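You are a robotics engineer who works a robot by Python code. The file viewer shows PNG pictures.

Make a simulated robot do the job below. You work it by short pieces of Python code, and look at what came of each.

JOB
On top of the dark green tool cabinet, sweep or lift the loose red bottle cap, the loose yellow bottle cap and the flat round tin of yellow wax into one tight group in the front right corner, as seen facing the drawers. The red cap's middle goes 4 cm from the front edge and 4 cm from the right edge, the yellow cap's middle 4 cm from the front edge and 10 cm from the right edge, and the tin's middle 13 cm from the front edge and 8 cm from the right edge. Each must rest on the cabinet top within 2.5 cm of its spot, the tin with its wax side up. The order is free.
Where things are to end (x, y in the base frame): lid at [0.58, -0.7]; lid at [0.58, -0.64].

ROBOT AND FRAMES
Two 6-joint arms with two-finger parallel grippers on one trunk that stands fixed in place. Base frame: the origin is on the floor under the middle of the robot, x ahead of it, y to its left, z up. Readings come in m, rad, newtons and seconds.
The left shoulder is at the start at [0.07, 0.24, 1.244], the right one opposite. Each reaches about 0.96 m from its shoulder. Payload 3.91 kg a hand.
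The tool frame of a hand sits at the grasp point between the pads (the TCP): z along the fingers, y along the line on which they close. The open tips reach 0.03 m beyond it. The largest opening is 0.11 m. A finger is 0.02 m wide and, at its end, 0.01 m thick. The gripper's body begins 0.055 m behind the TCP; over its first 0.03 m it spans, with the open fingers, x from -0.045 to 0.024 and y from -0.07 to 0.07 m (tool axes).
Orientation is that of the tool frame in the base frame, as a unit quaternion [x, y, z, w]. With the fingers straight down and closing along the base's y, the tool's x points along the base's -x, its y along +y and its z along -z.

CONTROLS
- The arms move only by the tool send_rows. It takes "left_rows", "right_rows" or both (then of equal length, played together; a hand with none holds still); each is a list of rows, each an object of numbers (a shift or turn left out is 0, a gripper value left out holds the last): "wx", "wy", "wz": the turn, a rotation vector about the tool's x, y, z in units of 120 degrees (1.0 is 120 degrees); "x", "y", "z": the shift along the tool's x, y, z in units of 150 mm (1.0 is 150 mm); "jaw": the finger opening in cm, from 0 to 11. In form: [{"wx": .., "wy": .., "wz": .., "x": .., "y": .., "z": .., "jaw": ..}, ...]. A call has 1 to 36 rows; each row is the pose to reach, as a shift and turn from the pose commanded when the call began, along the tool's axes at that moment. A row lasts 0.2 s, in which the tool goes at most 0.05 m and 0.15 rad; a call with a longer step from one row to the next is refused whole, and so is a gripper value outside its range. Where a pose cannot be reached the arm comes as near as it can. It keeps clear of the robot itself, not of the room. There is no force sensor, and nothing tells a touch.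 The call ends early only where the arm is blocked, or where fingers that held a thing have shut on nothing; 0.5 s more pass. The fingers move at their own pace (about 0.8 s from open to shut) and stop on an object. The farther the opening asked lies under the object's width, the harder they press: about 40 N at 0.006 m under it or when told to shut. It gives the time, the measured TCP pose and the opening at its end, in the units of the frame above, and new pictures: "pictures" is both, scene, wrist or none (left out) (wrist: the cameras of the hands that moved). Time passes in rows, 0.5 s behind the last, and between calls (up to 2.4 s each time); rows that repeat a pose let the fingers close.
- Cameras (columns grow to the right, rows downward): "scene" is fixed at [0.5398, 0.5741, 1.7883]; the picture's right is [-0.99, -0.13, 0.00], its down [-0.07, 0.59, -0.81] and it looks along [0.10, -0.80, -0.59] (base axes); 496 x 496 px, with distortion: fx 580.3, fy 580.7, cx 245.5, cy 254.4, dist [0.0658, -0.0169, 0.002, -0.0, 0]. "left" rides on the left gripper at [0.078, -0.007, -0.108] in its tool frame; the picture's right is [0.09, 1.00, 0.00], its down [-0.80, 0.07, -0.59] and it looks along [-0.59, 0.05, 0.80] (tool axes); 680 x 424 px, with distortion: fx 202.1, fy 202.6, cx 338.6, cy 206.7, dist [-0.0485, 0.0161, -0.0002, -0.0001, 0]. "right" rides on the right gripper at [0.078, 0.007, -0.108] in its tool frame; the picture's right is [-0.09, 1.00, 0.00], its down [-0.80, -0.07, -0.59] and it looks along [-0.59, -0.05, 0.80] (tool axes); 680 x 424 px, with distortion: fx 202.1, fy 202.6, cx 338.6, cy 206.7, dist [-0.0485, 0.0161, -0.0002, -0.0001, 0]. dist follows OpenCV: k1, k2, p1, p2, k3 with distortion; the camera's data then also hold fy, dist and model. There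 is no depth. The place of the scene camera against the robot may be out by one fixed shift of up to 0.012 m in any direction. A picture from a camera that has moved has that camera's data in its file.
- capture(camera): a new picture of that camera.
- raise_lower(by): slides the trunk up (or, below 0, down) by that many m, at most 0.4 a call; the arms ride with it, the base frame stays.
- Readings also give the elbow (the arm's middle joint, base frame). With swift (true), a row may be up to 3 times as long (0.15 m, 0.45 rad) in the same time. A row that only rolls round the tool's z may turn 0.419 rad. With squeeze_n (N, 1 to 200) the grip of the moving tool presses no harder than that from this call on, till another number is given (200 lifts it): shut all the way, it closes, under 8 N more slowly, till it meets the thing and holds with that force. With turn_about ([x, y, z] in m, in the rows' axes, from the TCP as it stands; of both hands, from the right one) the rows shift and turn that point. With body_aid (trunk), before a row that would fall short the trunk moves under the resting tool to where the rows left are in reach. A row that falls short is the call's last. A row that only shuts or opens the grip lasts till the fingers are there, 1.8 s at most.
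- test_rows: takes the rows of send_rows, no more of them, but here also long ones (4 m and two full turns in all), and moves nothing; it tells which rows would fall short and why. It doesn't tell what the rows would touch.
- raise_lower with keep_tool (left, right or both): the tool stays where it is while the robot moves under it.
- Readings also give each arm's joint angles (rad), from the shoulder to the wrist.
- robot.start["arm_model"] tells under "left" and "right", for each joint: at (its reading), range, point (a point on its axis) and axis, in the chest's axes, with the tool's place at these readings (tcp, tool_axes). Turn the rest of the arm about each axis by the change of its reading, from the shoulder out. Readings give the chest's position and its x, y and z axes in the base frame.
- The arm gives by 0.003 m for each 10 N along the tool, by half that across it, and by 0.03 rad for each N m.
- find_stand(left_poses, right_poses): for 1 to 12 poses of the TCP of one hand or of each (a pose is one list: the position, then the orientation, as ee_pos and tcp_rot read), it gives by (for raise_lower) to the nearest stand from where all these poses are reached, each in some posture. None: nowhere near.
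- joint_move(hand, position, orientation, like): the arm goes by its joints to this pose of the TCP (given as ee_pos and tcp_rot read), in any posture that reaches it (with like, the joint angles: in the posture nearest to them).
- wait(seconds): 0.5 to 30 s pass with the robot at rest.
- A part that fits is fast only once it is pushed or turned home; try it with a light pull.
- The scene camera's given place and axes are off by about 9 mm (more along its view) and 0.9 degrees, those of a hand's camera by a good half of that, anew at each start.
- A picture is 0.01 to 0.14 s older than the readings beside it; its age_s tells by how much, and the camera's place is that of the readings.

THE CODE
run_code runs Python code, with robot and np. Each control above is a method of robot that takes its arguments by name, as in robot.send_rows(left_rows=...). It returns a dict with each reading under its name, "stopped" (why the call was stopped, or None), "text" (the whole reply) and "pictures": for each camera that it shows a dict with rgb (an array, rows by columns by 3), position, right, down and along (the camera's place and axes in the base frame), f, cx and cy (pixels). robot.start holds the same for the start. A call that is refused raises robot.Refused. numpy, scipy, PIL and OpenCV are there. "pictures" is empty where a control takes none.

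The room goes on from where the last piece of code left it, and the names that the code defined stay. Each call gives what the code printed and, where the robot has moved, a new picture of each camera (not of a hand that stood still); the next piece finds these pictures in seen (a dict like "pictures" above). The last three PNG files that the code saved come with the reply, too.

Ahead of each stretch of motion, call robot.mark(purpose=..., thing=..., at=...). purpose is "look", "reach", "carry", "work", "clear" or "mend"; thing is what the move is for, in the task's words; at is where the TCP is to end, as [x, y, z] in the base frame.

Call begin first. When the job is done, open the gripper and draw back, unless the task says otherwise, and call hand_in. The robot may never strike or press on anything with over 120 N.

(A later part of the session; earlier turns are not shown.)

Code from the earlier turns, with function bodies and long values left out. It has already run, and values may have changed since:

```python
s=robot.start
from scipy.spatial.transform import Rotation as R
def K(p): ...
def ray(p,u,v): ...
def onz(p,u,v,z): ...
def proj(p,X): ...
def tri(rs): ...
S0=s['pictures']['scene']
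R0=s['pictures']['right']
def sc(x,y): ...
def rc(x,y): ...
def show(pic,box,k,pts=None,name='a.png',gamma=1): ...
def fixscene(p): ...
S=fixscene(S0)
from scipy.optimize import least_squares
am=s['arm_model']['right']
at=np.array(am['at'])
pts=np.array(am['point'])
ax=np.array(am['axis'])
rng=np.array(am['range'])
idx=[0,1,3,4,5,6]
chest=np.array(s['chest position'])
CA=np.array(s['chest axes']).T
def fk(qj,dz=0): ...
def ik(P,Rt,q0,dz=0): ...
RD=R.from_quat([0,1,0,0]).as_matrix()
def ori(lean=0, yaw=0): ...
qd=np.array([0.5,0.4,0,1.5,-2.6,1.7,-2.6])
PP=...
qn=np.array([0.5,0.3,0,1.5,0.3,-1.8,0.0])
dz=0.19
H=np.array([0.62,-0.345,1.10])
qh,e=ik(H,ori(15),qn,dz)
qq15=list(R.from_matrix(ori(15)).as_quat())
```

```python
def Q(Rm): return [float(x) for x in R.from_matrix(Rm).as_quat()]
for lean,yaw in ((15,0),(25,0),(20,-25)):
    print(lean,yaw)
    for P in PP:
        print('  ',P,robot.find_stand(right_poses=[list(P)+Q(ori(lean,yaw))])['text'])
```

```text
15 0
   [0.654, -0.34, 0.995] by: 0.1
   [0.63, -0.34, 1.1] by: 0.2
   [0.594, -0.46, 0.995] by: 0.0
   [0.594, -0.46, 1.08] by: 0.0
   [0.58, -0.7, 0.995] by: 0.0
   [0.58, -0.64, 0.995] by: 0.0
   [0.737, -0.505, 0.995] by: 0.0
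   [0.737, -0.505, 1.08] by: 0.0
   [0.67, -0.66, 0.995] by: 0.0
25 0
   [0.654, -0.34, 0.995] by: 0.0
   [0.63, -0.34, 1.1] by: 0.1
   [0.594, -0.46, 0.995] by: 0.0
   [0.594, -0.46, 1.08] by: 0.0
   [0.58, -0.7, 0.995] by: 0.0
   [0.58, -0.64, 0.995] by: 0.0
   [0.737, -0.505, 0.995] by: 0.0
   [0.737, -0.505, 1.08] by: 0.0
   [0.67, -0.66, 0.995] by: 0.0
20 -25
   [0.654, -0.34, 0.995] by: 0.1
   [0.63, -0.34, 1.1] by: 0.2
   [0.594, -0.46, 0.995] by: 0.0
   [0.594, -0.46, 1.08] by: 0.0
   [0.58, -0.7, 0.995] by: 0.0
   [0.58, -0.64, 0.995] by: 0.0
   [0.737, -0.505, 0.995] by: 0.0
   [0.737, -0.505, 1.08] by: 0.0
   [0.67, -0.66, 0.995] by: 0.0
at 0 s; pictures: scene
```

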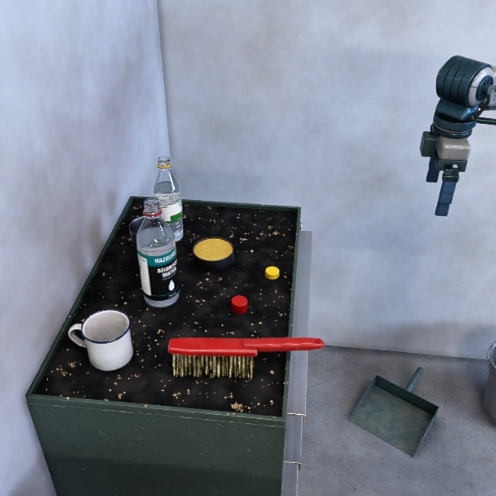

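```python
PP2=[[0.654,-0.34,0.995],[0.62,-0.345,1.085]]+PP[2:]
for lean in (18,20,22,25):
    print(lean,robot.find_stand(right_poses=[list(P)+Q(ori(lean)) for P in PP2])['text'])
for dz in (0.1,0.14):
  for P in PP2:
    qq,e=ik(np.array(P),ori(20,0),qn,dz);print('  ',P,qq.round(2),round(e,4),'margin',np.min(np.minimum(qq-rng[:,0],rng[:,1]-qq)[idx]).round(2))
st=s
def cur():
    return np.array(st['right_ee_pos']),R.from_quat(st['right_tcp_rot']).as_matrix()
def row(P,Rt,jaw=None,base=None):
    p0,R0_=base or cur()
    d=R0_.T@(np.array(P)-p0)/0.15;w=R.from_matrix(R0_.T@Rt).as_rotvec()/np.radians(120)
    r=dict(x=d[0],y=d[1],z=d[2],wx=w[0],wy=w[1],wz=w[2])
    if jaw is not None:r['jaw']=jaw
    return {k:float(v) for k,v in r.items()}
print(robot.test_rows(right_rows=[row([0.62,-0.345,1.085],ori(25))])['text'])
```

```text
18 by: None
20 by: 0.1
22 by: 0.1
25 by: 0.1
   [0.654, -0.34, 0.995] [ 0.48  0.25  0.    1.64  0.25 -1.77  0.02] 0.0 margin 0.23
   [0.62, -0.345, 1.085] [ 0.54  0.32  0.    1.83  0.35 -2.01  0.09] 0.0011 margin 0.0
   [0.594, -0.46, 0.995] [ 0.33  0.62  0.    1.71  0.62 -1.66  0.08] 0.0 margin 0.34
   [0.594, -0.46, 1.08] [ 0.45  0.67  0.    1.78  0.7  -1.84  0.14] 0.0 margin 0.17
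   [0.58, -0.7, 0.995] [ 0.4   0.95  0.    1.18  0.97 -1.39 -0.32] 0.0 margin 0.62
   [0.58, -0.64, 0.995] [ 0.32  0.92  0.    1.37  0.94 -1.42 -0.16] 0.0 margin 0.58
   [0.737, -0.505, 0.995] [ 0.74  0.46  0.    1.09  0.43 -1.53 -0.21] 0.0 margin 0.48
   [0.737, -0.505, 1.08] [ 0.83  0.49  0.    1.17  0.43 -1.69 -0.18] 0.0 margin 0.31
   [0.67, -0.66, 0.995] [ 0.69  0.73  0.    0.96  0.68 -1.44 -0.39] 0.0 margin 0.56
   [0.654, -0.34, 0.995] [ 0.44  0.24  0.    1.59  0.24 -1.68  0.  ] 0.0 margin 0.33
   [0.62, -0.345, 1.085] [ 0.48  0.31  0.    1.8   0.33 -1.92  0.07] 0.0 margin 0.09
   [0.594, -0.46, 0.995] [ 0.29  0.59  0.    1.66  0.58 -1.58  0.05] 0.0 margin 0.42
   [0.594, -0.46, 1.08] [ 0.39  0.65  0.    1.75  0.66 -1.76  0.11] 0.0 margin 0.25
   [0.58, -0.7, 0.995] [ 0.38  0.91  0.    1.12  0.94 -1.33 -0.36] 0.0 margin 0.68
   [0.58, -0.64, 0.995] [ 0.3   0.88  0.    1.31  0.9  -1.36 -0.2 ] 0.0 margin 0.65
   [0.737, -0.505, 0.995] [ 0.71  0.45  0.    1.03  0.42 -1.44 -0.23] 0.0 margin 0.57
   [0.737, -0.505, 1.08] [ 0.78  0.48  0.    1.14  0.43 -1.62 -0.19] 0.0 margin 0.39
   [0.67, -0.66, 0.995] [ 0.67  0.7   0.    0.89  0.68 -1.36 -0.43] 0.0 margin 0.65
right hand would fall short: row 1 (row 1: joint 2 at its end (1 is at the shoulder); short by 0.124 m and 0.14 rad; the last pose is in reach with the trunk moved by 0.1 m; with body_aid the robot looks for a place from which the rows are in reach)
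at 0 s; pictures: scene
```

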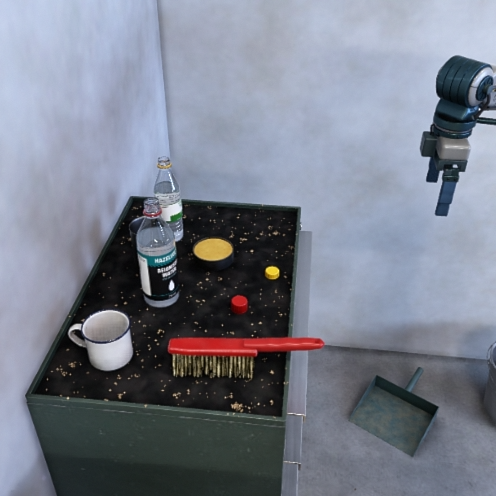

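```python
H=[0.61,-0.345,1.09];O=ori(20)
qh,e=ik(np.array(H),O,qn,0.15);print(qh,e)
robot.mark(purpose='reach',thing='red bottle cap',at=[0.645,-0.34,0.995])
st=robot.raise_lower(by=0.15);print(st['text'])
try:
    st=robot.joint_move(hand='right',position=H,orientation=Q(O),like=[float(x) for x in qh]);print(st['text'])
except robot.Refused as ex: print('refused',ex)
```

```text
[ 0.4514  0.3183  0.      1.8303  0.3376 -1.919   0.0856] 4.3313735375457367e-14
t: 2.5
left_ee_pos: [0.4509, 0.3778, 1.2825]
left_tcp_rot: [0.0, 1.0, 0.0, -0.001]
left_finger_gap: 0.11
left_joint angles: [-0.312, 2.513, 0.0, 2.131, 2.29, -0.838, 0.433]
left_elbow: [0.1892, 0.4793, 1.7045]
right_ee_pos: [0.2909, -0.4077, 1.3964]
right_tcp_rot: [-0.002, 1.0, 0.0, -0.001]
right_finger_gap: 0.11
right_joint angles: [0.607, 1.775, 0.0, 2.351, -0.997, 1.864, -2.339]
right_elbow: [0.04, -0.6396, 1.4735]
trunk travel left (down, up): [-0.889, 0.051]
chest position: [0.0033, -0.0003, 1.3938]
chest axes: [[1.0, 0.0, -0.0021], [0.0, 1.0, 0.0004], [0.0021, -0.0004, 1.0]]
refused it found no way there; nothing moved
at 2 s; pictures: scene, right, left
```

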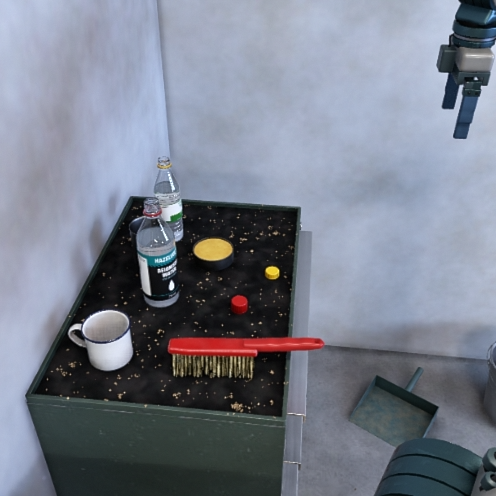

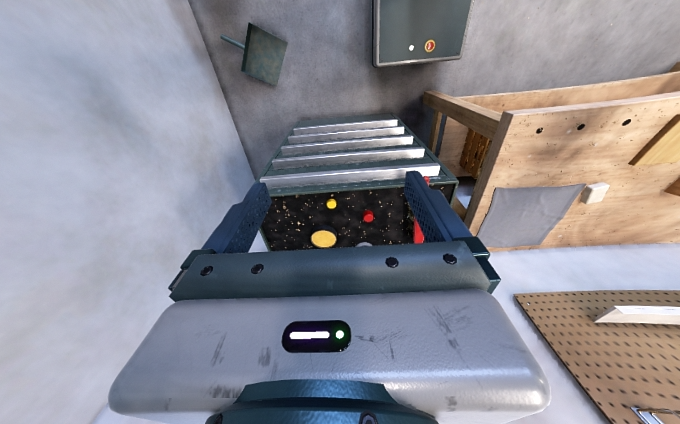

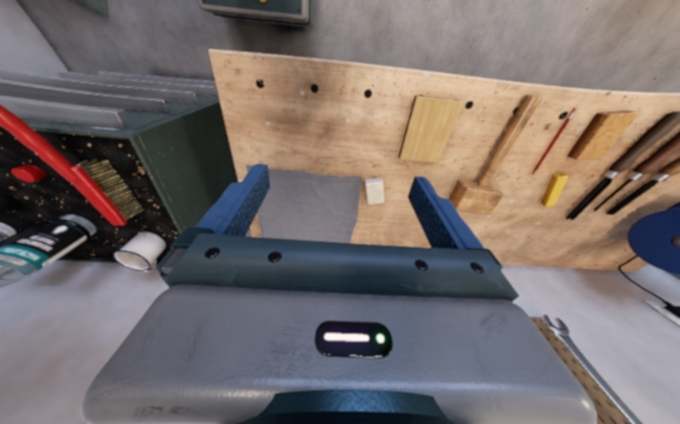

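```python
R1=seen['right'];L1=seen['left'];S1=seen['scene']
DZ=0.15
q0=np.array(st['right_joint angles'])
N=10
def unpack(x):
    qs=np.zeros((N+1,7));qs[0]=q0;qs[-1]=qh;qs[1:-1,idx]=x.reshape(N-1,6);return qs
def cost(x):
    qs=unpack(x);F=[fk(a,DZ) for a in qs];r=[]
    for i in range(N):
        r+=list(F[i+1][0]-F[i][0])+list(0.2*R.from_matrix(F[i+1][1]@F[i][1].T).as_rotvec())+list(0.07*(qs[i+1]-qs[i])[idx])
    return np.array(r)
x0=np.array([(q0+(qh-q0)*a)[idx] for a in np.linspace(0,1,N+1)[1:-1]]).ravel()
res=least_squares(cost,x0,bounds=(np.tile(rng[idx,0]+.03,N-1),np.tile(rng[idx,1]-.03,N-1)),max_nfev=40)
qs=unpack(res.x)
for a in qs:
    p_,Rm,js=fk(a,DZ);print(a[idx].round(2),p_.round(3),Rm[:,2].round(2),Rm[:,1].round(2),js[3].round(2))
show(R1,(240,160,480,260),6,name='a.png',gamma=.8)
```

```text
[ 0.61  1.78  2.35 -1.    1.86 -2.34] [ 0.288 -0.407  1.398] [-0. -0. -1.] [-0.  1. -0.] [ 0.04 -0.64  1.47]
[ 0.35  1.68  2.16 -0.78  1.82 -2.03] [ 0.313 -0.397  1.364] [-0.3   0.35 -0.88] [0.41 0.89 0.21] [ 0.07 -0.65  1.44]
[ 0.15  1.55  2.   -0.56  1.74 -1.73] [ 0.344 -0.385  1.331] [-0.41  0.7  -0.58] [0.78 0.61 0.18] [ 0.09 -0.65  1.39]
[-0.01  1.4   1.89 -0.36  1.57 -1.45] [ 0.38  -0.372  1.3  ] [-0.3   0.94 -0.19] [ 0.95  0.29 -0.08] [ 0.09 -0.64  1.32]
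[-0.14  1.25  1.86 -0.17  1.3  -1.2 ] [ 0.422 -0.36   1.269] [-0.    0.99  0.15] [ 0.89  0.07 -0.44] [ 0.07 -0.63  1.26]
[-0.24  1.11  1.92 -0.01  0.93 -0.98] [ 0.464 -0.35   1.237] [0.38 0.86 0.34] [ 0.63  0.02 -0.78] [ 0.04 -0.61  1.21]
[-0.28  0.95  2.03  0.12  0.44 -0.79] [ 0.505 -0.343  1.204] [0.74 0.61 0.3 ] [ 0.26  0.15 -0.95] [ 0.02 -0.57  1.16]
[-0.22  0.78  2.15  0.18 -0.17 -0.58] [ 0.538 -0.342  1.173] [0.95 0.31 0.06] [-0.07  0.4  -0.91] [ 0.03 -0.53  1.1 ]
[-0.05  0.58  2.21  0.25 -0.84 -0.4 ] [ 0.564 -0.346  1.144] [ 0.95  0.05 -0.3 ] [-0.25  0.69 -0.67] [ 0.07 -0.46  1.05]
[ 0.21  0.41  2.11  0.28 -1.46 -0.19] [ 0.587 -0.348  1.116] [ 0.73 -0.05 -0.68] [-0.23  0.92 -0.32] [ 0.17 -0.4   1.03]
[ 0.45  0.32  1.83  0.34 -1.92  0.09] [ 0.61  -0.345  1.09 ] [ 0.34 -0.   -0.94] [-0.  1.  0.] [ 0.26 -0.37  1.05]
at 2 s; pictures: a.png
```

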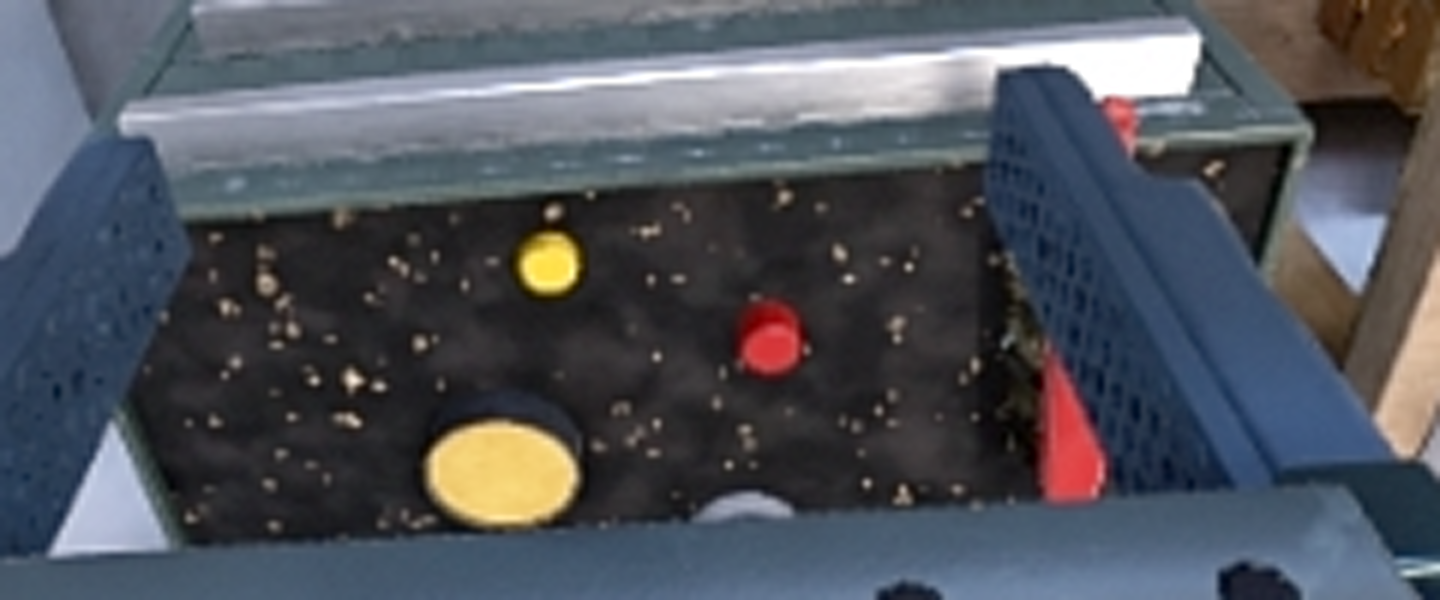

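```python
def seg(a,b,n=8): return [fk(a+(b-a)*t,DZ) for t in np.linspace(0,1,n+1)]
for k in (4,5,6,7):
    F=seg(q0,qs[k])+seg(qs[k],qh)[1:]
    P_=np.array([f[0] for f in F])
    print(k,'len',np.linalg.norm(np.diff(P_,axis=0),axis=1).sum().round(3),P_.min(0),P_.max(0))
def rc1(x,y): return (240+(x+.5)/6-.5,160+(y+.5)/6-.5)
print('yel',tri([ray(S,*sc(1049,523)),ray(R1,*rc1(549,270)),ray(R0,*rc(549,688))]))
print('red',tri([ray(S,*sc(918,644)),ray(R1,*rc1(771,349))]))
print('tin',tri([ray(S,*sc(813,437)),ray(R1,*rc1(503,473))]))
print('crumb',tri([ray(S,*sc(967,443)),ray(R1,*rc1(420,343))]),tri([ray(S,*sc(1100,546)),ray(R1,*rc1(554,211))]),tri([ray(S,*sc(1063,372)),ray(R1,*rc1(267,283))]))
```

```text
4 len 0.755 [ 0.288  -0.4805  1.09  ] [ 0.6751 -0.3363  1.3978]
5 len 0.724 [ 0.288  -0.4618  1.0895] [ 0.6595 -0.3012  1.3978]
6 len 0.717 [ 0.288  -0.436   1.0827] [ 0.6398 -0.2679  1.3978]
7 len 0.739 [ 0.288  -0.4071  1.082 ] [ 0.621  -0.2404  1.3987]
yel (array([ 0.5945, -0.4588,  0.9741]), [6.575111504446109e-05, 0.0005726828809246249, 0.0005373535805208811])
red (array([ 0.6543, -0.3392,  0.9814]), [0.00033540036958504, 0.0003354003695850755])
tin (array([ 0.735 , -0.502 ,  0.9879]), [0.0021440278827002065, 0.002144027882700178])
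crumb (array([ 0.6488, -0.5402,  0.9644]), [0.0014976991952283811, 0.0014976991952281192]) (array([ 0.5643, -0.4529,  0.9646]), [0.0007182628624287284, 0.0007182628624286619]) (array([ 0.597 , -0.6171,  0.9676]), [0.0017957941618001192, 0.0017957941617999815])
at 2 s; pictures: none, as the robot has not moved
```

```python
pv,Rv,_=fk(qs[6],DZ)
try:
    st=robot.joint_move(hand='right',position=[float(x) for x in pv],orientation=Q(Rv),like=[float(x) for x in qs[6]]);print(st['right_joint angles'],st['stopped'],st['t'])
    if st['stopped'] is None and np.abs(np.array(st['right_joint angles'])-qs[6]).max()<0.3:
        st=robot.joint_move(hand='right',position=H,orientation=Q(O),like=[float(x) for x in qh]);print(st['text'])
except robot.Refused as ex: print('refused',ex)
```

```text
refused it found no way there; nothing moved
at 2 s; pictures: scene
```

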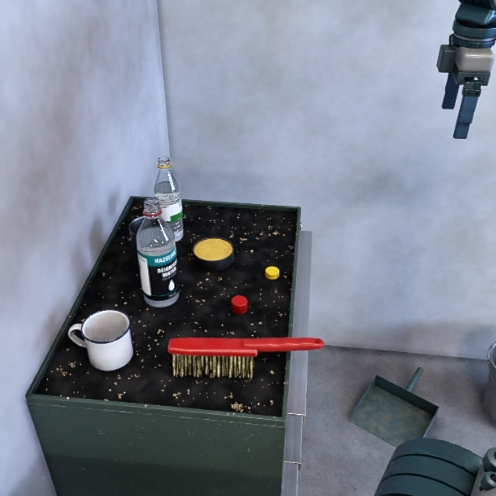

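```python
from scipy.interpolate import CubicSpline
cs=CubicSpline(np.linspace(0,1,N+1),qs)
def jrows(cs,n,t1=1):
    tt=np.linspace(0,t1,400);F=[fk(cs(t),DZ) for t in tt]
    d=np.r_[0,np.cumsum([max(np.linalg.norm(F[i+1][0]-F[i][0])/.05,R.from_matrix(F[i+1][1]@F[i][1].T).magnitude()/.15) for i in range(399)])]
    print('rows needed',d[-1])
    ts=np.interp(np.linspace(0,d[-1],n+1),d,tt)[1:]
    return [row(*fk(cs(t),DZ)[:2]) for t in ts],ts
rows,ts=jrows(cs,34)
r=robot.test_rows(right_rows=rows);print(r)
r=robot.test_rows(right_rows=rows+[row([0.645,-0.339,0.995],O),row([0.58,-0.7,1.0],O)]);print(r['text'])
```

```text
rows needed 40.30868985244752
{'stopped': None, 'text': 'right hand would fall short: row 18, 19, 20, 21, 22, 23, 24, 25, 26, 27, 28, 29, 30, 31, 32, 33, 34 (row 18: joint 2 at its end (1 is at the shoulder); short by 0.012 m and 3.875 rad; another posture of the arm reaches the last pose; with body_aid the robot looks for a place from which the rows are in reach)', 'right hand would fall short': 'row 18, 19, 20, 21, 22, 23, 24, 25, 26, 27, 28, 29, 30, 31, 32, 33, 34 (row 18: joint 2 at its end (1 is at the shoulder); short by 0.012 m and 3.875 rad; another posture of the arm reaches the last pose; with body_aid the robot looks for a place from which the rows are in reach)', 'pictures': {}}
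right hand would fall short: row 18, 19, 20, 21, 22, 23, 24, 25, 26, 27, 28, 29, 30, 31, 32, 33, 34, 35, 36 (row 18: joint 2 at its end (1 is at the shoulder); short by 0.012 m and 3.875 rad; another posture of the arm reaches the last pose; with body_aid the robot looks for a place from which the rows are in reach)
at 2 s; pictures: scene
```

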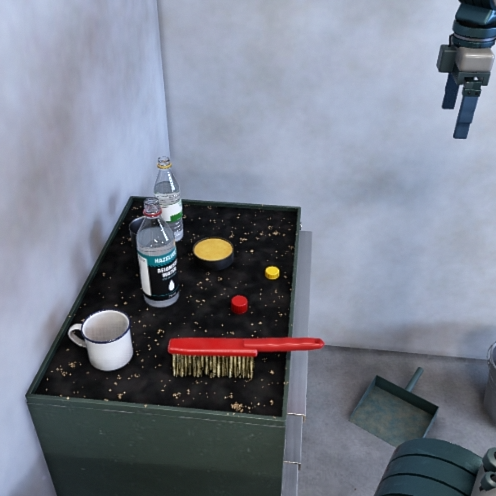

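```python
RZ=np.diag([-1.,-1,1])
def ori2(lean,yaw=0): return ori(lean,yaw)@RZ
qb=np.array([0.45,0.4,0,1.8,-2.7,1.8,0.0])
def chk(P,Rt):
    qq,e=ik(np.array(P),Rt,qb,DZ);print('  ',P,qq[idx].round(2),round(e,4),'margin',np.min(np.minimum(qq-rng[:,0],rng[:,1]-qq)[idx]).round(2));return qq
for yaw in (15,25,35):
    print(yaw)
    for P in [[0.647,-0.342,0.995],[0.62,-0.355,1.075],[0.64,-0.36,1.05],[0.58,-0.70,0.995]]: chk(P,ori2(20,yaw))
for yaw in (0,10):
    print(yaw)
    for P in PP2[2:]: chk(P,ori2(20,yaw))
b1=onz(S,*sc(606,625),.962);b2=onz(S,*sc(642,380),.962);print(b1,b2)
for b,t in((b1,(567,243)),(b2,(616,73))):
    o,d=ray(S,*sc(*t));k=(b[1]-o[1])/d[1];print('top',o+k*d)
H=[0.62,-0.355,1.075];O=ori2(20,25)
qh=chk(H,O)
for f in seg(q0,qh,10): print(f[0].round(3),f[1][:,2].round(2),f[2][3].round(2))
```

```text
15
   [0.647, -0.342, 0.995] [ 0.42  0.28  1.58 -2.77  1.66 -0.24] 0.0 margin 0.09
   [0.62, -0.355, 1.075] [ 0.45  0.37  1.76 -2.66  1.85 -0.15] 0.0 margin 0.16
   [0.64, -0.36, 1.05] [ 0.46  0.35  1.66 -2.69  1.77 -0.2 ] 0.0 margin 0.17
   [0.58, -0.7, 0.995] [ 0.42  0.89  1.03 -2.13  1.36 -0.69] 0.0 margin 0.65
25
   [0.647, -0.342, 0.995] [ 0.43  0.3   1.55 -2.69  1.67 -0.4 ] 0.0 margin 0.17
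   [0.62, -0.355, 1.075] [ 0.46  0.39  1.73 -2.58  1.85 -0.31] 0.0 margin 0.16
   [0.64, -0.36, 1.05] [ 0.47  0.37  1.63 -2.62  1.78 -0.36] 0.0 margin 0.23
   [0.58, -0.7, 0.995] [ 0.46  0.89  0.97 -2.1   1.4  -0.91] 0.0 margin 0.61
35
   [0.647, -0.342, 0.995] [ 0.44  0.32  1.53 -2.63  1.68 -0.57] 0.0 margin 0.24
   [0.62, -0.355, 1.075] [ 0.47  0.41  1.7  -2.51  1.86 -0.47] 0.0 margin 0.15
   [0.64, -0.36, 1.05] [ 0.48  0.39  1.6  -2.55  1.79 -0.52] 0.0 margin 0.22
   [0.58, -0.7, 0.995] [ 0.51  0.87  0.9  -2.1   1.45 -1.12] 0.0 margin 0.55
0
   [0.594, -0.46, 0.995] [ 0.28  0.58  1.64 -2.57  1.56  0.04] 0.0 margin 0.3
   [0.594, -0.46, 1.08] [ 0.37  0.64  1.74 -2.49  1.73  0.11] 0.0 margin 0.27
   [0.58, -0.7, 0.995] [ 0.38  0.89  1.1  -2.2   1.31 -0.37] 0.0 margin 0.66
   [0.58, -0.64, 0.995] [ 0.3   0.87  1.3  -2.25  1.34 -0.21] 0.0 margin 0.62
   [0.737, -0.505, 0.995] [ 0.71  0.44  1.01 -2.72  1.42 -0.23] 0.0 margin 0.14
   [0.737, -0.505, 1.08] [ 0.77  0.47  1.13 -2.71  1.6  -0.2 ] 0.0 margin 0.15
   [0.67, -0.66, 0.995] [ 0.67  0.69  0.87 -2.47  1.34 -0.44] 0.0 margin 0.39
10
   [0.594, -0.46, 0.995] [ 0.28  0.6   1.62 -2.48  1.55 -0.14] 0.0 margin 0.38
   [0.594, -0.46, 1.08] [ 0.37  0.67  1.72 -2.41  1.72 -0.06] 0.0 margin 0.29
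   [0.58, -0.7, 0.995] [ 0.4   0.9   1.06 -2.15  1.34 -0.59] 0.0 margin 0.67
   [0.58, -0.64, 0.995] [ 0.31  0.87  1.26 -2.18  1.36 -0.42] 0.0 margin 0.65
   [0.737, -0.505, 0.995] [ 0.72  0.46  0.98 -2.66  1.42 -0.43] 0.0 margin 0.21
   [0.737, -0.505, 1.08] [ 0.78  0.49  1.1  -2.64  1.6  -0.38] 0.0 margin 0.22
   [0.67, -0.66, 0.995] [ 0.7   0.7   0.82 -2.42  1.36 -0.65] 0.0 margin 0.45
[ 0.8266 -0.3552  0.962 ] [ 0.8586 -0.5859  0.962 ]
top [ 0.8264 -0.3552  1.2037]
top [ 0.8584 -0.5859  1.1745]
   [0.62, -0.355, 1.075] [ 0.46  0.39  1.73 -2.58  1.85 -0.31] 0.0 margin 0.16
[ 0.288 -0.407  1.398] [-0. -0. -1.] [ 0.04 -0.64  1.47]
[ 0.334 -0.419  1.385] [ 0.1   0.04 -0.99] [ 0.07 -0.65  1.43]
[ 0.38  -0.429  1.369] [ 0.19  0.08 -0.98] [ 0.1  -0.65  1.38]
[ 0.423 -0.437  1.348] [ 0.26  0.12 -0.96] [ 0.13 -0.64  1.33]
[ 0.464 -0.442  1.322] [ 0.32  0.14 -0.94] [ 0.16 -0.62  1.28]
[ 0.502 -0.443  1.291] [ 0.36  0.16 -0.92] [ 0.18 -0.6   1.24]
[ 0.537 -0.439  1.254] [ 0.38  0.17 -0.91] [ 0.21 -0.57  1.2 ]
[ 0.566 -0.429  1.213] [ 0.39  0.17 -0.91] [ 0.22 -0.54  1.16]
[ 0.59  -0.412  1.168] [ 0.38  0.16 -0.91] [ 0.24 -0.49  1.12]
[ 0.608 -0.388  1.121] [ 0.35  0.15 -0.92] [ 0.25 -0.45  1.09]
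[ 0.62  -0.355  1.075] [ 0.31  0.14 -0.94] [ 0.26 -0.4   1.06]
at 2 s; pictures: none, as the robot has not moved
```

```python
H=[0.617,-0.3525,1.076];O=ori2(20,20)
qh=chk(H,O)
robot.mark(purpose='reach',thing='red bottle cap',at=[0.645,-0.342,0.996])
try:
    st=robot.joint_move(hand='right',position=H,orientation=Q(O),like=[float(x) for x in qh]);print(st['text'])
except robot.Refused as ex: print('refused',ex)
```

```text
[0.617, -0.3525, 1.076] [ 0.45  0.38  1.76 -2.62  1.85 -0.22] 0.0 margin 0.15
t: 7.0
left_ee_pos: [0.4506, 0.3781, 1.283]
left_tcp_rot: [0.0, 1.0, 0.0, -0.001]
left_finger_gap: 0.11
left_joint angles: [-0.305, 2.513, 0.0, 2.133, 2.292, -0.841, 0.435]
left_elbow: [0.1885, 0.4812, 1.7045]
right_ee_pos: [0.6175, -0.3523, 1.0756]
right_tcp_rot: [0.97, 0.172, 0.171, -0.029]
right_finger_gap: 0.11
right_joint angles: [0.443, 0.384, 0.0, 1.77, -2.621, 1.857, -0.22]
right_elbow: [0.2503, -0.3946, 1.0583]
trunk travel left (down, up): [-0.889, 0.051]
chest position: [0.0036, -0.0, 1.3939]
chest axes: [[1.0, 0.0, -0.0026], [0.0, 1.0, -0.0002], [0.0026, 0.0002, 1.0]]
at 7 s; pictures: scene, right
```

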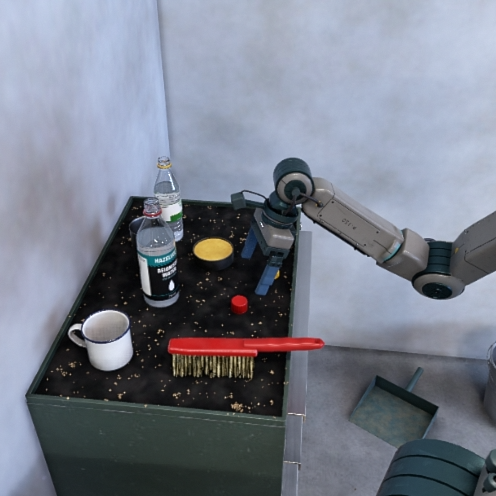

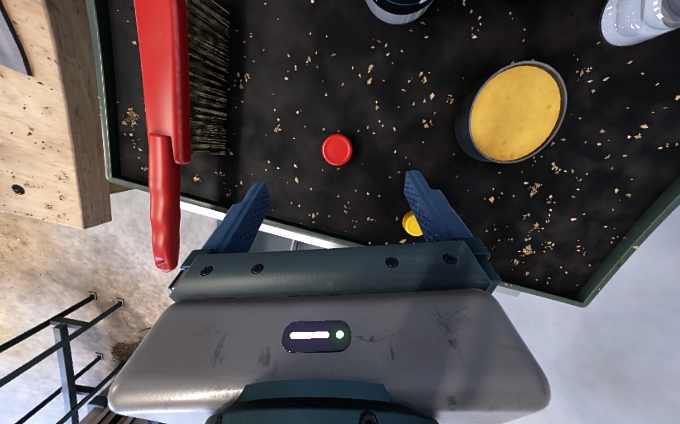

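```python
R2=seen['right'];S2=fixscene(seen['scene'])
p_,Rm=cur()
tips=np.array([p_+Rm@[dx,dy,0.03] for dy in(-0.055,0.055) for dx in (-0.01,0.01)])
show(R2,(230,40,590,260),4,proj(R2,tips),'a.png',.75)
show(R2,(480,160,680,330),6,None,'b.png',.75)
show(S2,(180,180,330,330),7,proj(S2,tips),'c.png',.75)
```

```text
at 7 s; pictures: a.png, b.png, c.png
```

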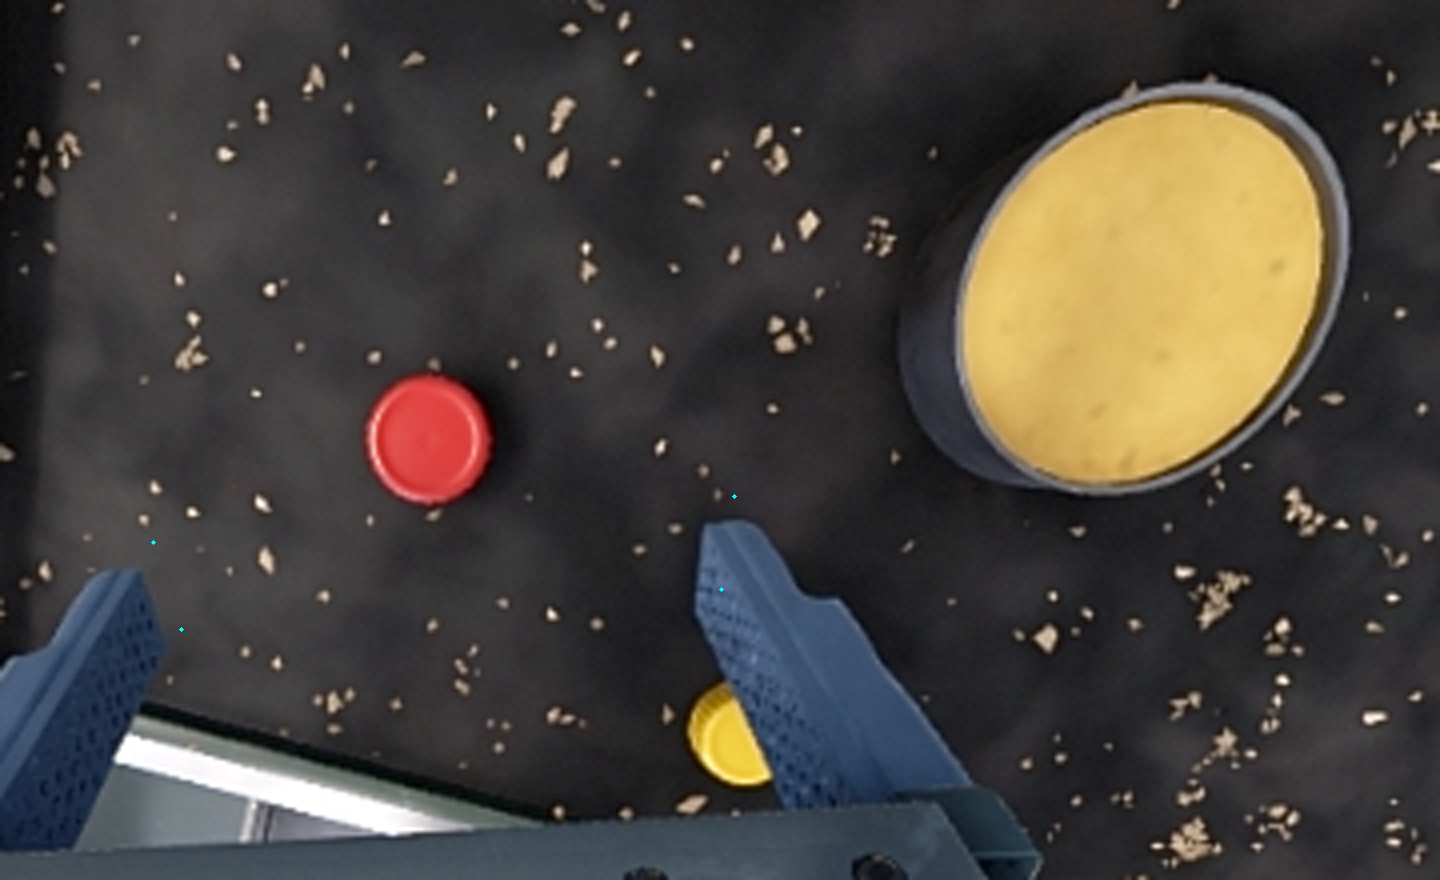

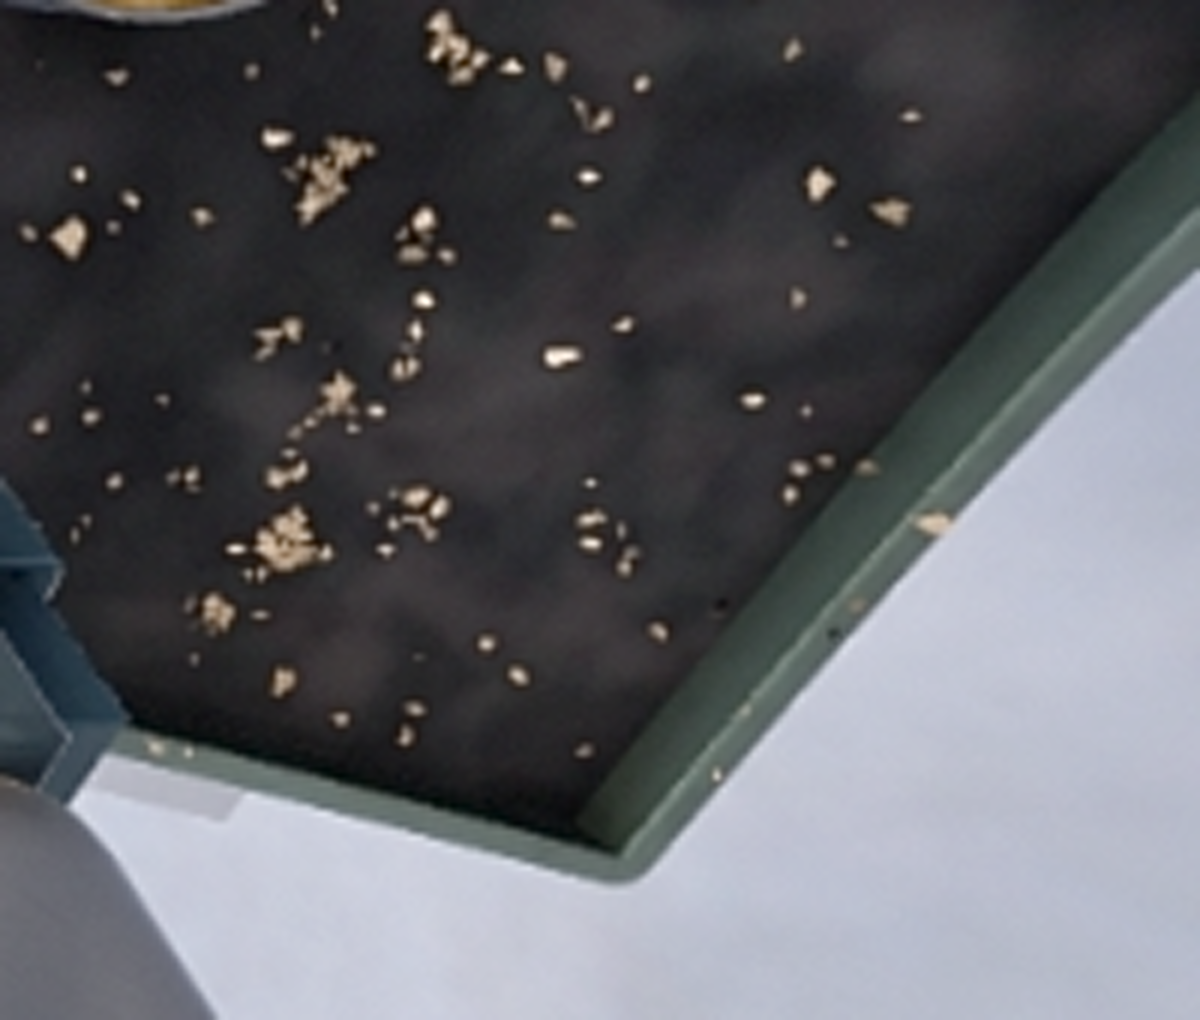

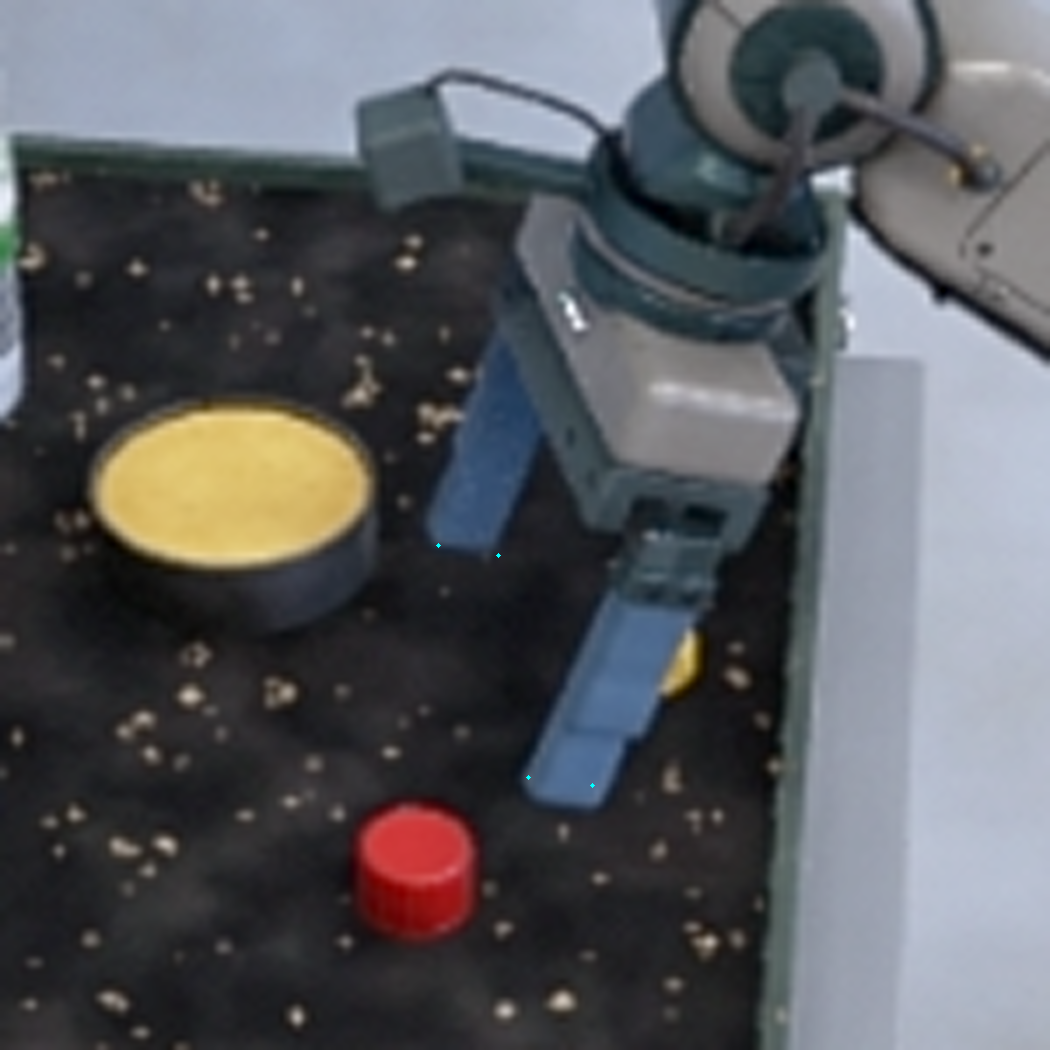

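```python
def bx(x0,y0,k): return lambda x,y:(x0+(x+.5)/k-.5,y0+(y+.5)/k-.5)
a2=bx(230,40,4);b2_=bx(480,160,6);c2=bx(180,180,7);h0=bx(396,110,8)
def adj(p,e):
    p=dict(p);M=np.array([p['right'],p['down'],p['along']]).T
    p['position']=np.array(p['position'])+M@e[:3]
    M=M@R.from_rotvec(e[3:]).as_matrix();p['right'],p['down'],p['along']=M.T;return p
pics=dict(S=S0,R0=R0,R1=R1,R2=R2)
P2,Rm2=cur();P0=np.array(s['right_ee_pos'])
obs=dict(
 red=[('S',sc(918,644)),('S',c2(416,843)),('R1',rc1(771,349)),('R2',a2(429,440))],
 yel=[('S',sc(1049,523)),('R1',rc1(549,270)),('R0',rc(549,688))],
 A=[('S',sc(967,443)),('R1',rc1(420,343)),('R2',a2(1045,637))],
 B=[('S',sc(1100,546)),('R1',rc1(554,211)),('R0',rc(553,634)),('R2',a2(692,805))],
 C=[('S',sc(1063,372)),('R1',rc1(267,283)),('R0',rc(262,692)),('R2',a2(1190,840))],
 D=[('S',c2(190,694)),('R2',a2(808,223))],
 E=[('S',c2(280,692)),('R2',a2(787,333))],
 F=[('S',c2(561,1000)),('R2',a2(266,558))],
 G=[('S',c2(505,1010)),('R2',a2(262,503))],
 Hh=[('S',c2(297,1016)),('R2',a2(271,290))],
 FR=[('S',sc(1162,268)),('R2',b2_(640,888))],
 FL=[('S',sc(1103,1112)),('R0',rc(1333,556)),('R1',rc1(1310,135))])
known=[('R2',P2+Rm2@[.0095,-.055,.03],a2(137,569)),('R2',P2+Rm2@[-.0095,-.055,.03],a2(167,645)),('R2',P2+Rm2@[.0095,.055,.03],a2(706,523)),('R2',P2+Rm2@[-.0095,.055,.03],a2(695,602)),
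 ('S',P2+Rm2@[.01,.055,.03],c2(426,540)),('S',P2+Rm2@[-.01,.055,.03],c2(488,552)),('S',P2+Rm2@[.01,-.065,.03],c2(527,797)),('S',P2+Rm2@[-.01,-.065,.03],c2(598,809)),
 ('S',P0+[.01,.065,-.03],h0(313,842)),('S',P0+[-.01,.065,-.03],h0(408,851)),('S',P0+[.01,-.055,-.03],h0(243,574)),('S',P0+[-.01,-.055,-.03],h0(327,580))]
def BA():
    global eS,eR,X
    names=list(obs)
    X0=np.array([tri([ray(pics[c],*uv) for c,uv in obs[n]])[0] for n in names])
    def f(x):
        cam={c:adj(p,x[:6] if c[0]=='S' else x[6:12]) for c,p in pics.items()}
        r=list(x[:3]/.008)+list(x[3:6]/.012)+list(x[6:9]/.004)+list(x[9:12]/.007)
        for i,n in enumerate(names):
            for c,uv in obs[n]: r+=list((proj(cam[c],x[12+3*i:15+3*i])[0]-uv)/.6)
        for c,Xk,uv in known: r+=list((proj(cam[c],Xk)[0]-uv)/.9)
        return np.array(r)
    r=least_squares(f,np.r_[np.zeros(12),X0.ravel()])
    eS,eR=r.x[:6],r.x[6:12];X=dict(zip(names,r.x[12:].reshape(-1,3)))
    print('rms',np.sqrt(np.mean(r.fun**2)),np.abs(r.fun).max(),eS,eR)
    for n in names: print(n,X[n])
BA()
C2=adj(R2,eR);CS=adj(S0,eS)
def circ(P):
    P=np.array(P)[:,:2];A=np.c_[2*P,np.ones(len(P))];k=np.linalg.lstsq(A,(P**2).sum(1),rcond=None)[0]
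    r=np.sqrt(k[2]+k[0]**2+k[1]**2);return k[:2],round(2*r,4),np.std(np.linalg.norm(P-k[:2],axis=1)).round(5)
rim=[(1200,82),(1300,117),(1350,235),(1310,375),(1220,467),(1110,497),(1010,462),(954,340),(985,222),(1085,117)]
for z in (.985,.99,.995):
    print(z,circ([onz(C2,*a2(*u),z) for u in rim]),circ([onz(CS,*c2(*u),z) for u in [(88,485),(378,485),(233,396),(233,575)]]))
print('red d',np.linalg.norm(onz(C2,*a2(365,440),X['red'][2])-onz(C2,*a2(493,440),X['red'][2])))
inn=onz(C2,*b2_(622,852),X['FR'][2]);print('inner corner',inn,onz(C2,*b2_(577,822),.962))
```

```text
rms 0.4659289235626844 1.4089715323941703 [ 0.002  -0.0066  0.0085 -0.0154  0.0123  0.0048] [ 0.0056 -0.0037 -0.0037 -0.0015 -0.0091  0.0004]
red [ 0.6527 -0.3403  0.9797]
yel [ 0.5927 -0.4585  0.9718]
A [ 0.6472 -0.5404  0.9609]
B [ 0.5633 -0.4537  0.9615]
C [ 0.5964 -0.6216  0.9602]
D [ 0.7354 -0.4244  0.9611]
E [ 0.7075 -0.4294  0.9608]
F [ 0.6051 -0.3001  0.9598]
G [ 0.621  -0.2952  0.9587]
Hh [ 0.6805 -0.2853  0.9591]
FR [ 0.5396 -0.7393  0.9681]
FL [ 0.5399 -0.0639  0.9713]
0.985 (array([ 0.7337, -0.5065]), np.float64(0.0959), np.float64(0.00041)) (array([ 0.7342, -0.5066]), np.float64(0.0981), np.float64(0.00091))
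0.99 (array([ 0.732 , -0.5029]), np.float64(0.0937), np.float64(0.0004)) (array([ 0.733 , -0.4999]), np.float64(0.0975), np.float64(0.0009))
0.995 (array([ 0.7303, -0.4993]), np.float64(0.0915), np.float64(0.00039)) (array([ 0.7318, -0.4933]), np.float64(0.0969), np.float64(0.00089))
red d 0.034700133501745174
inner corner [ 0.5473 -0.7296  0.9681] [ 0.549  -0.7247  0.962 ]
at 7 s; pictures: none, as the robot has not moved
```

```python
from scipy.spatial.transform import Slerp
def tcp_for(tip,Rt): return np.array(tip)-0.03*Rt[:,2]
def bez(C,t):
    C=[np.array(c,float) for c in C]
    while len(C)>1: C=[a+(b-a)*t for a,b in zip(C[:-1],C[1:])]
    return C[0]
def path(ctrl,Rt,n,jaw=None,start=None):
    p0,Rc=start or cur();C=[p0]+list(ctrl)
    tt=np.linspace(0,1,300);Pp=np.array([bez(C,t) for t in tt]);d=np.r_[0,np.cumsum(np.linalg.norm(np.diff(Pp,axis=0),axis=1))]
    sl=Slerp([0,1],R.from_matrix([Rc,Rt]));out=[]
    for i in range(1,n+1):
        u=(1-np.cos(np.pi*i/n))/2
        out.append((bez(C,np.interp(u*d[-1],d,tt)),sl(min(u,1)).as_matrix(),jaw(u) if callable(jaw) else jaw))
    return out
def send(pl,**k):
    global st
    st=robot.send_rows(right_rows=[row(*a) for a in pl],**k)
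    print(st['t'],st['stopped'],st['right_ee_pos'],'err',np.array(st['right_ee_pos'])-pl[-1][0],np.degrees(R.from_matrix(cur()[1]@pl[-1][1].T).as_rotvec()).round(2),'gap',st['right_finger_gap'],st['right_joint angles'])
O=ori2(20,20)
G=tcp_for([0.6528,-0.3402,0.9695],O)
robot.mark(purpose='reach',thing='red bottle cap',at=G.tolist())
pl=path([G],O,7,jaw=5.5)+[(G,O,5.5),(G,O,0)]
print(robot.test_rows(right_rows=[row(*a) for a in pl])['text'])
send(pl,squeeze_n=15)
```

```text
every row is in reach
13.2 None [0.6431, -0.3433, 0.9974] err [-0.0001  0.0004 -0.0003] [ 0.15 -0.2  -0.11] gap 0.0339 [0.408, 0.305, 0.0, 1.599, -2.717, 1.67, -0.307]
at 13 s; pictures: scene, right
```

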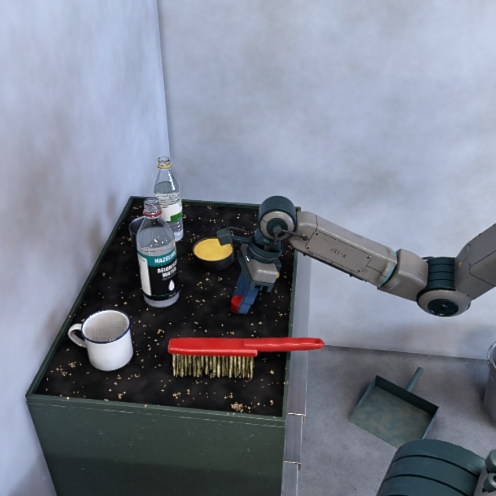

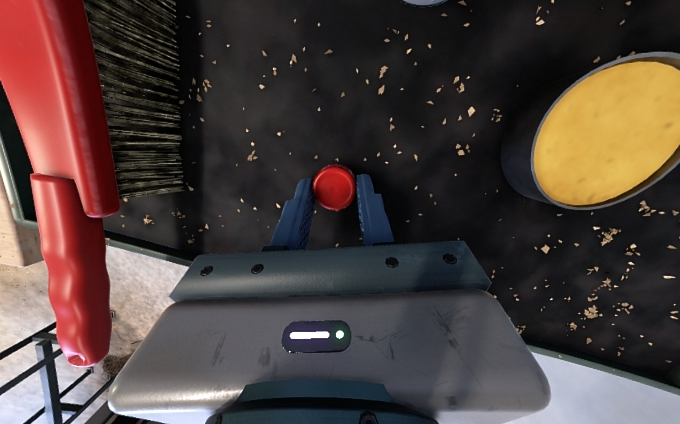

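```python
R3=seen['right']
O0=ori2(20,0)
T=tcp_for([0.58,-0.696,0.9695],O0)
robot.mark(purpose='carry',thing='red bottle cap',at=T.tolist())
p_,_=cur()
pl=path([p_+[0,0,0.085],T+[0,0,0.095],T+[0,0,0.06],T],O0,18)
tx=robot.test_rows(right_rows=[row(*a) for a in pl])['text'];print(tx)
if 'every row' in tx: send(pl)
```

```text
every row is in reach
18.1 None [0.569, -0.6964, 0.999] err [-0.0007 -0.0004  0.0013] [-0.   0.3 -0. ] gap 0.0339 [0.314, 0.934, 0.0, 1.176, -2.161, 1.311, -0.326]
at 18 s; pictures: scene, right
```

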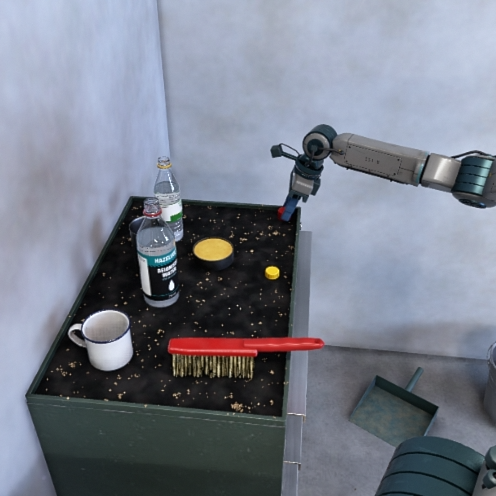

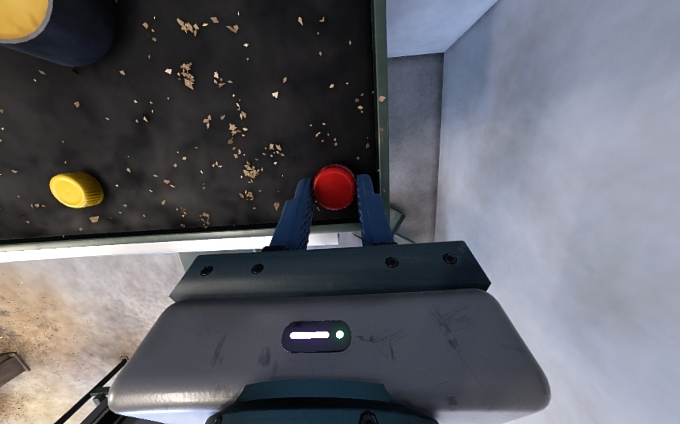

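```python
R4=seen['right'];C4=adj(R4,eR)
def ring(c,r,z,n=24): return np.array([[c[0]+r*np.cos(a),c[1]+r*np.sin(a),z] for a in np.linspace(0,2*np.pi,n,endpoint=False)])
pp=np.r_[ring(X['yel'],.0155,.972),ring([.58,-.696],.017,.98),[X['A'],X['B'],X['C'],X['FR']]]
show(R4,(30,70,430,270),4,proj(C4,pp),'a.png',.75)
```

```text
at 18 s; pictures: a.png
```

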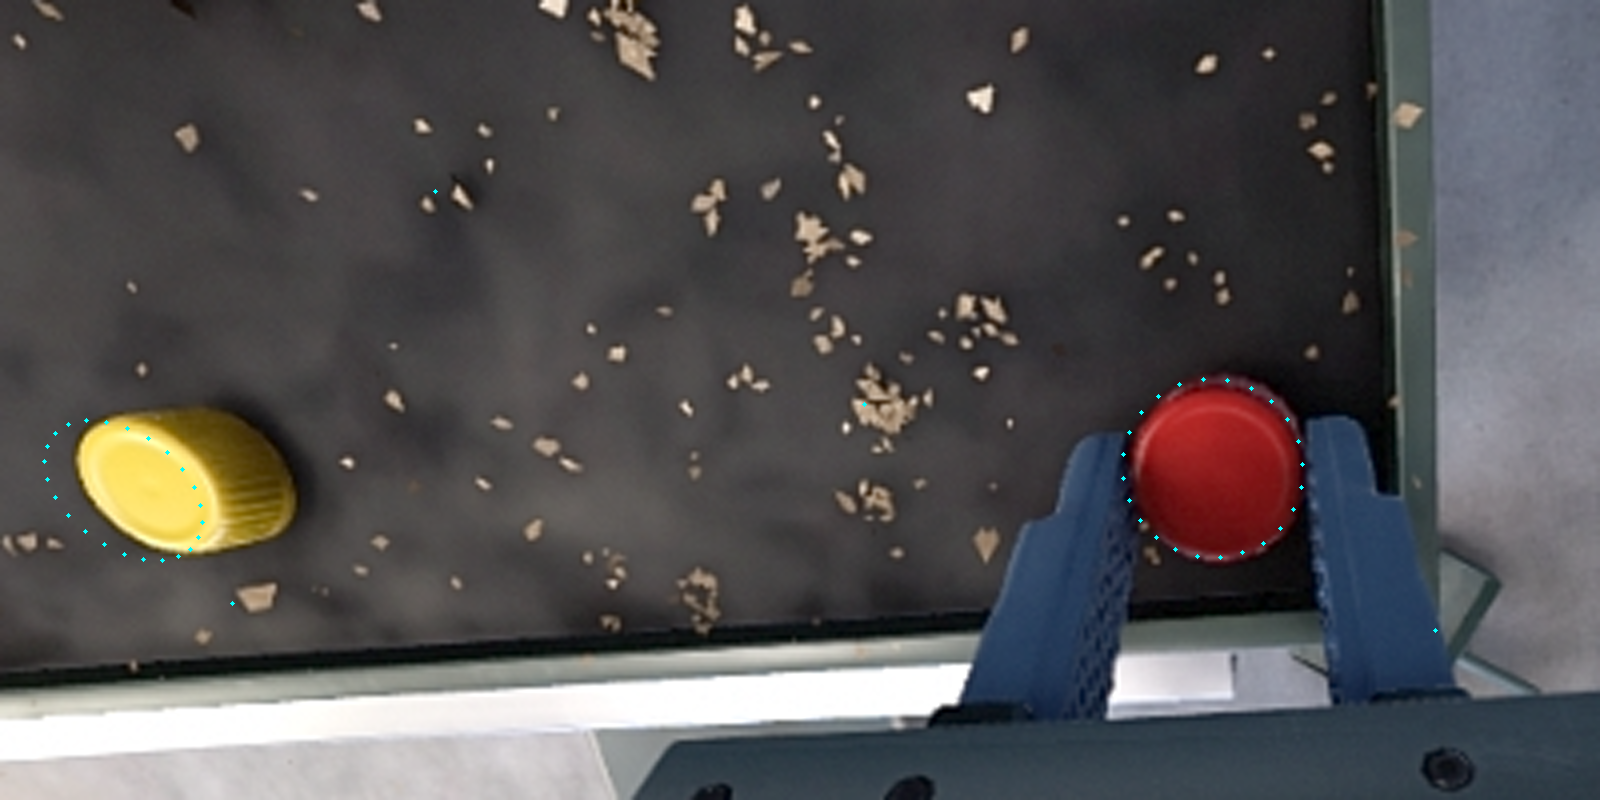

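```python
a4=bx(30,70,4)
pics['R4']=R4
obs['A'].append(('R4',a4(461,195)));obs['B'].append(('R4',a4(257,597)));obs['C'].append(('R4',a4(882,405)));obs['yel'].append(('R4',a4(154,487)))
obs['I']=[('R4',a4(982,99)),('R2',b2_(561,356))]
obs['J']=[('R4',a4(1207,63)),('R2',b2_(752,399))]
obs['Krim']=[('R4',a4(1408,116)),('R2',b2_(934,523)),('S',sc(1010,260))]
obs['L']=[('R4',a4(986,543)),('R2',b2_(284,681))]
obs['M']=[('R4',a4(422,125)),('R2',b2_(79,174))]
obs['N']=[('R4',a4(862,237)),('R2',b2_(376,410))]
BA()
C2=adj(R2,eR);CS=adj(S0,eS)
for z in (.98,.985,.99):
    print(z,circ([onz(C2,*a2(*u),z) for u in rim]),circ([onz(CS,*c2(*u),z) for u in [(88,485),(378,485),(233,396),(233,575)]]))
```

```text
rms 0.4607685876540723 1.5949927414567977 [ 0.0017 -0.0082  0.0069 -0.0172  0.0124  0.0043] [ 0.006  -0.0032 -0.0043  0.0014 -0.0112 -0.0007]
red [ 0.6528 -0.3402  0.9787]
yel [ 0.5931 -0.4597  0.9696]
A [ 0.6471 -0.5421  0.9584]
B [ 0.5632 -0.4549  0.9588]
C [ 0.596  -0.6237  0.9578]
D [ 0.7362 -0.4246  0.9601]
E [ 0.7082 -0.4297  0.9595]
F [ 0.6051 -0.2996  0.9593]
G [ 0.6211 -0.2947  0.9582]
Hh [ 0.6809 -0.2847  0.9587]
FR [ 0.5397 -0.7403  0.9666]
FL [ 0.5396 -0.0642  0.9698]
I [ 0.6526 -0.6562  0.9584]
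J [ 0.6546 -0.7005  0.9574]
Krim [ 0.64   -0.7367  0.967 ]
L [ 0.5636 -0.6418  0.9586]
M [ 0.6605 -0.5382  0.958 ]
N [ 0.6302 -0.6265  0.9574]
0.98 (array([ 0.7359, -0.51  ]), np.float64(0.0981), np.float64(0.0004)) (array([ 0.7355, -0.5118]), np.float64(0.0986), np.float64(0.00085))
0.985 (array([ 0.7342, -0.5065]), np.float64(0.096), np.float64(0.00039)) (array([ 0.7343, -0.5052]), np.float64(0.098), np.float64(0.00085))
0.99 (array([ 0.7325, -0.5029]), np.float64(0.0938), np.float64(0.00038)) (array([ 0.7331, -0.4985]), np.float64(0.0974), np.float64(0.00084))
at 18 s; pictures: none, as the robot has not moved
```

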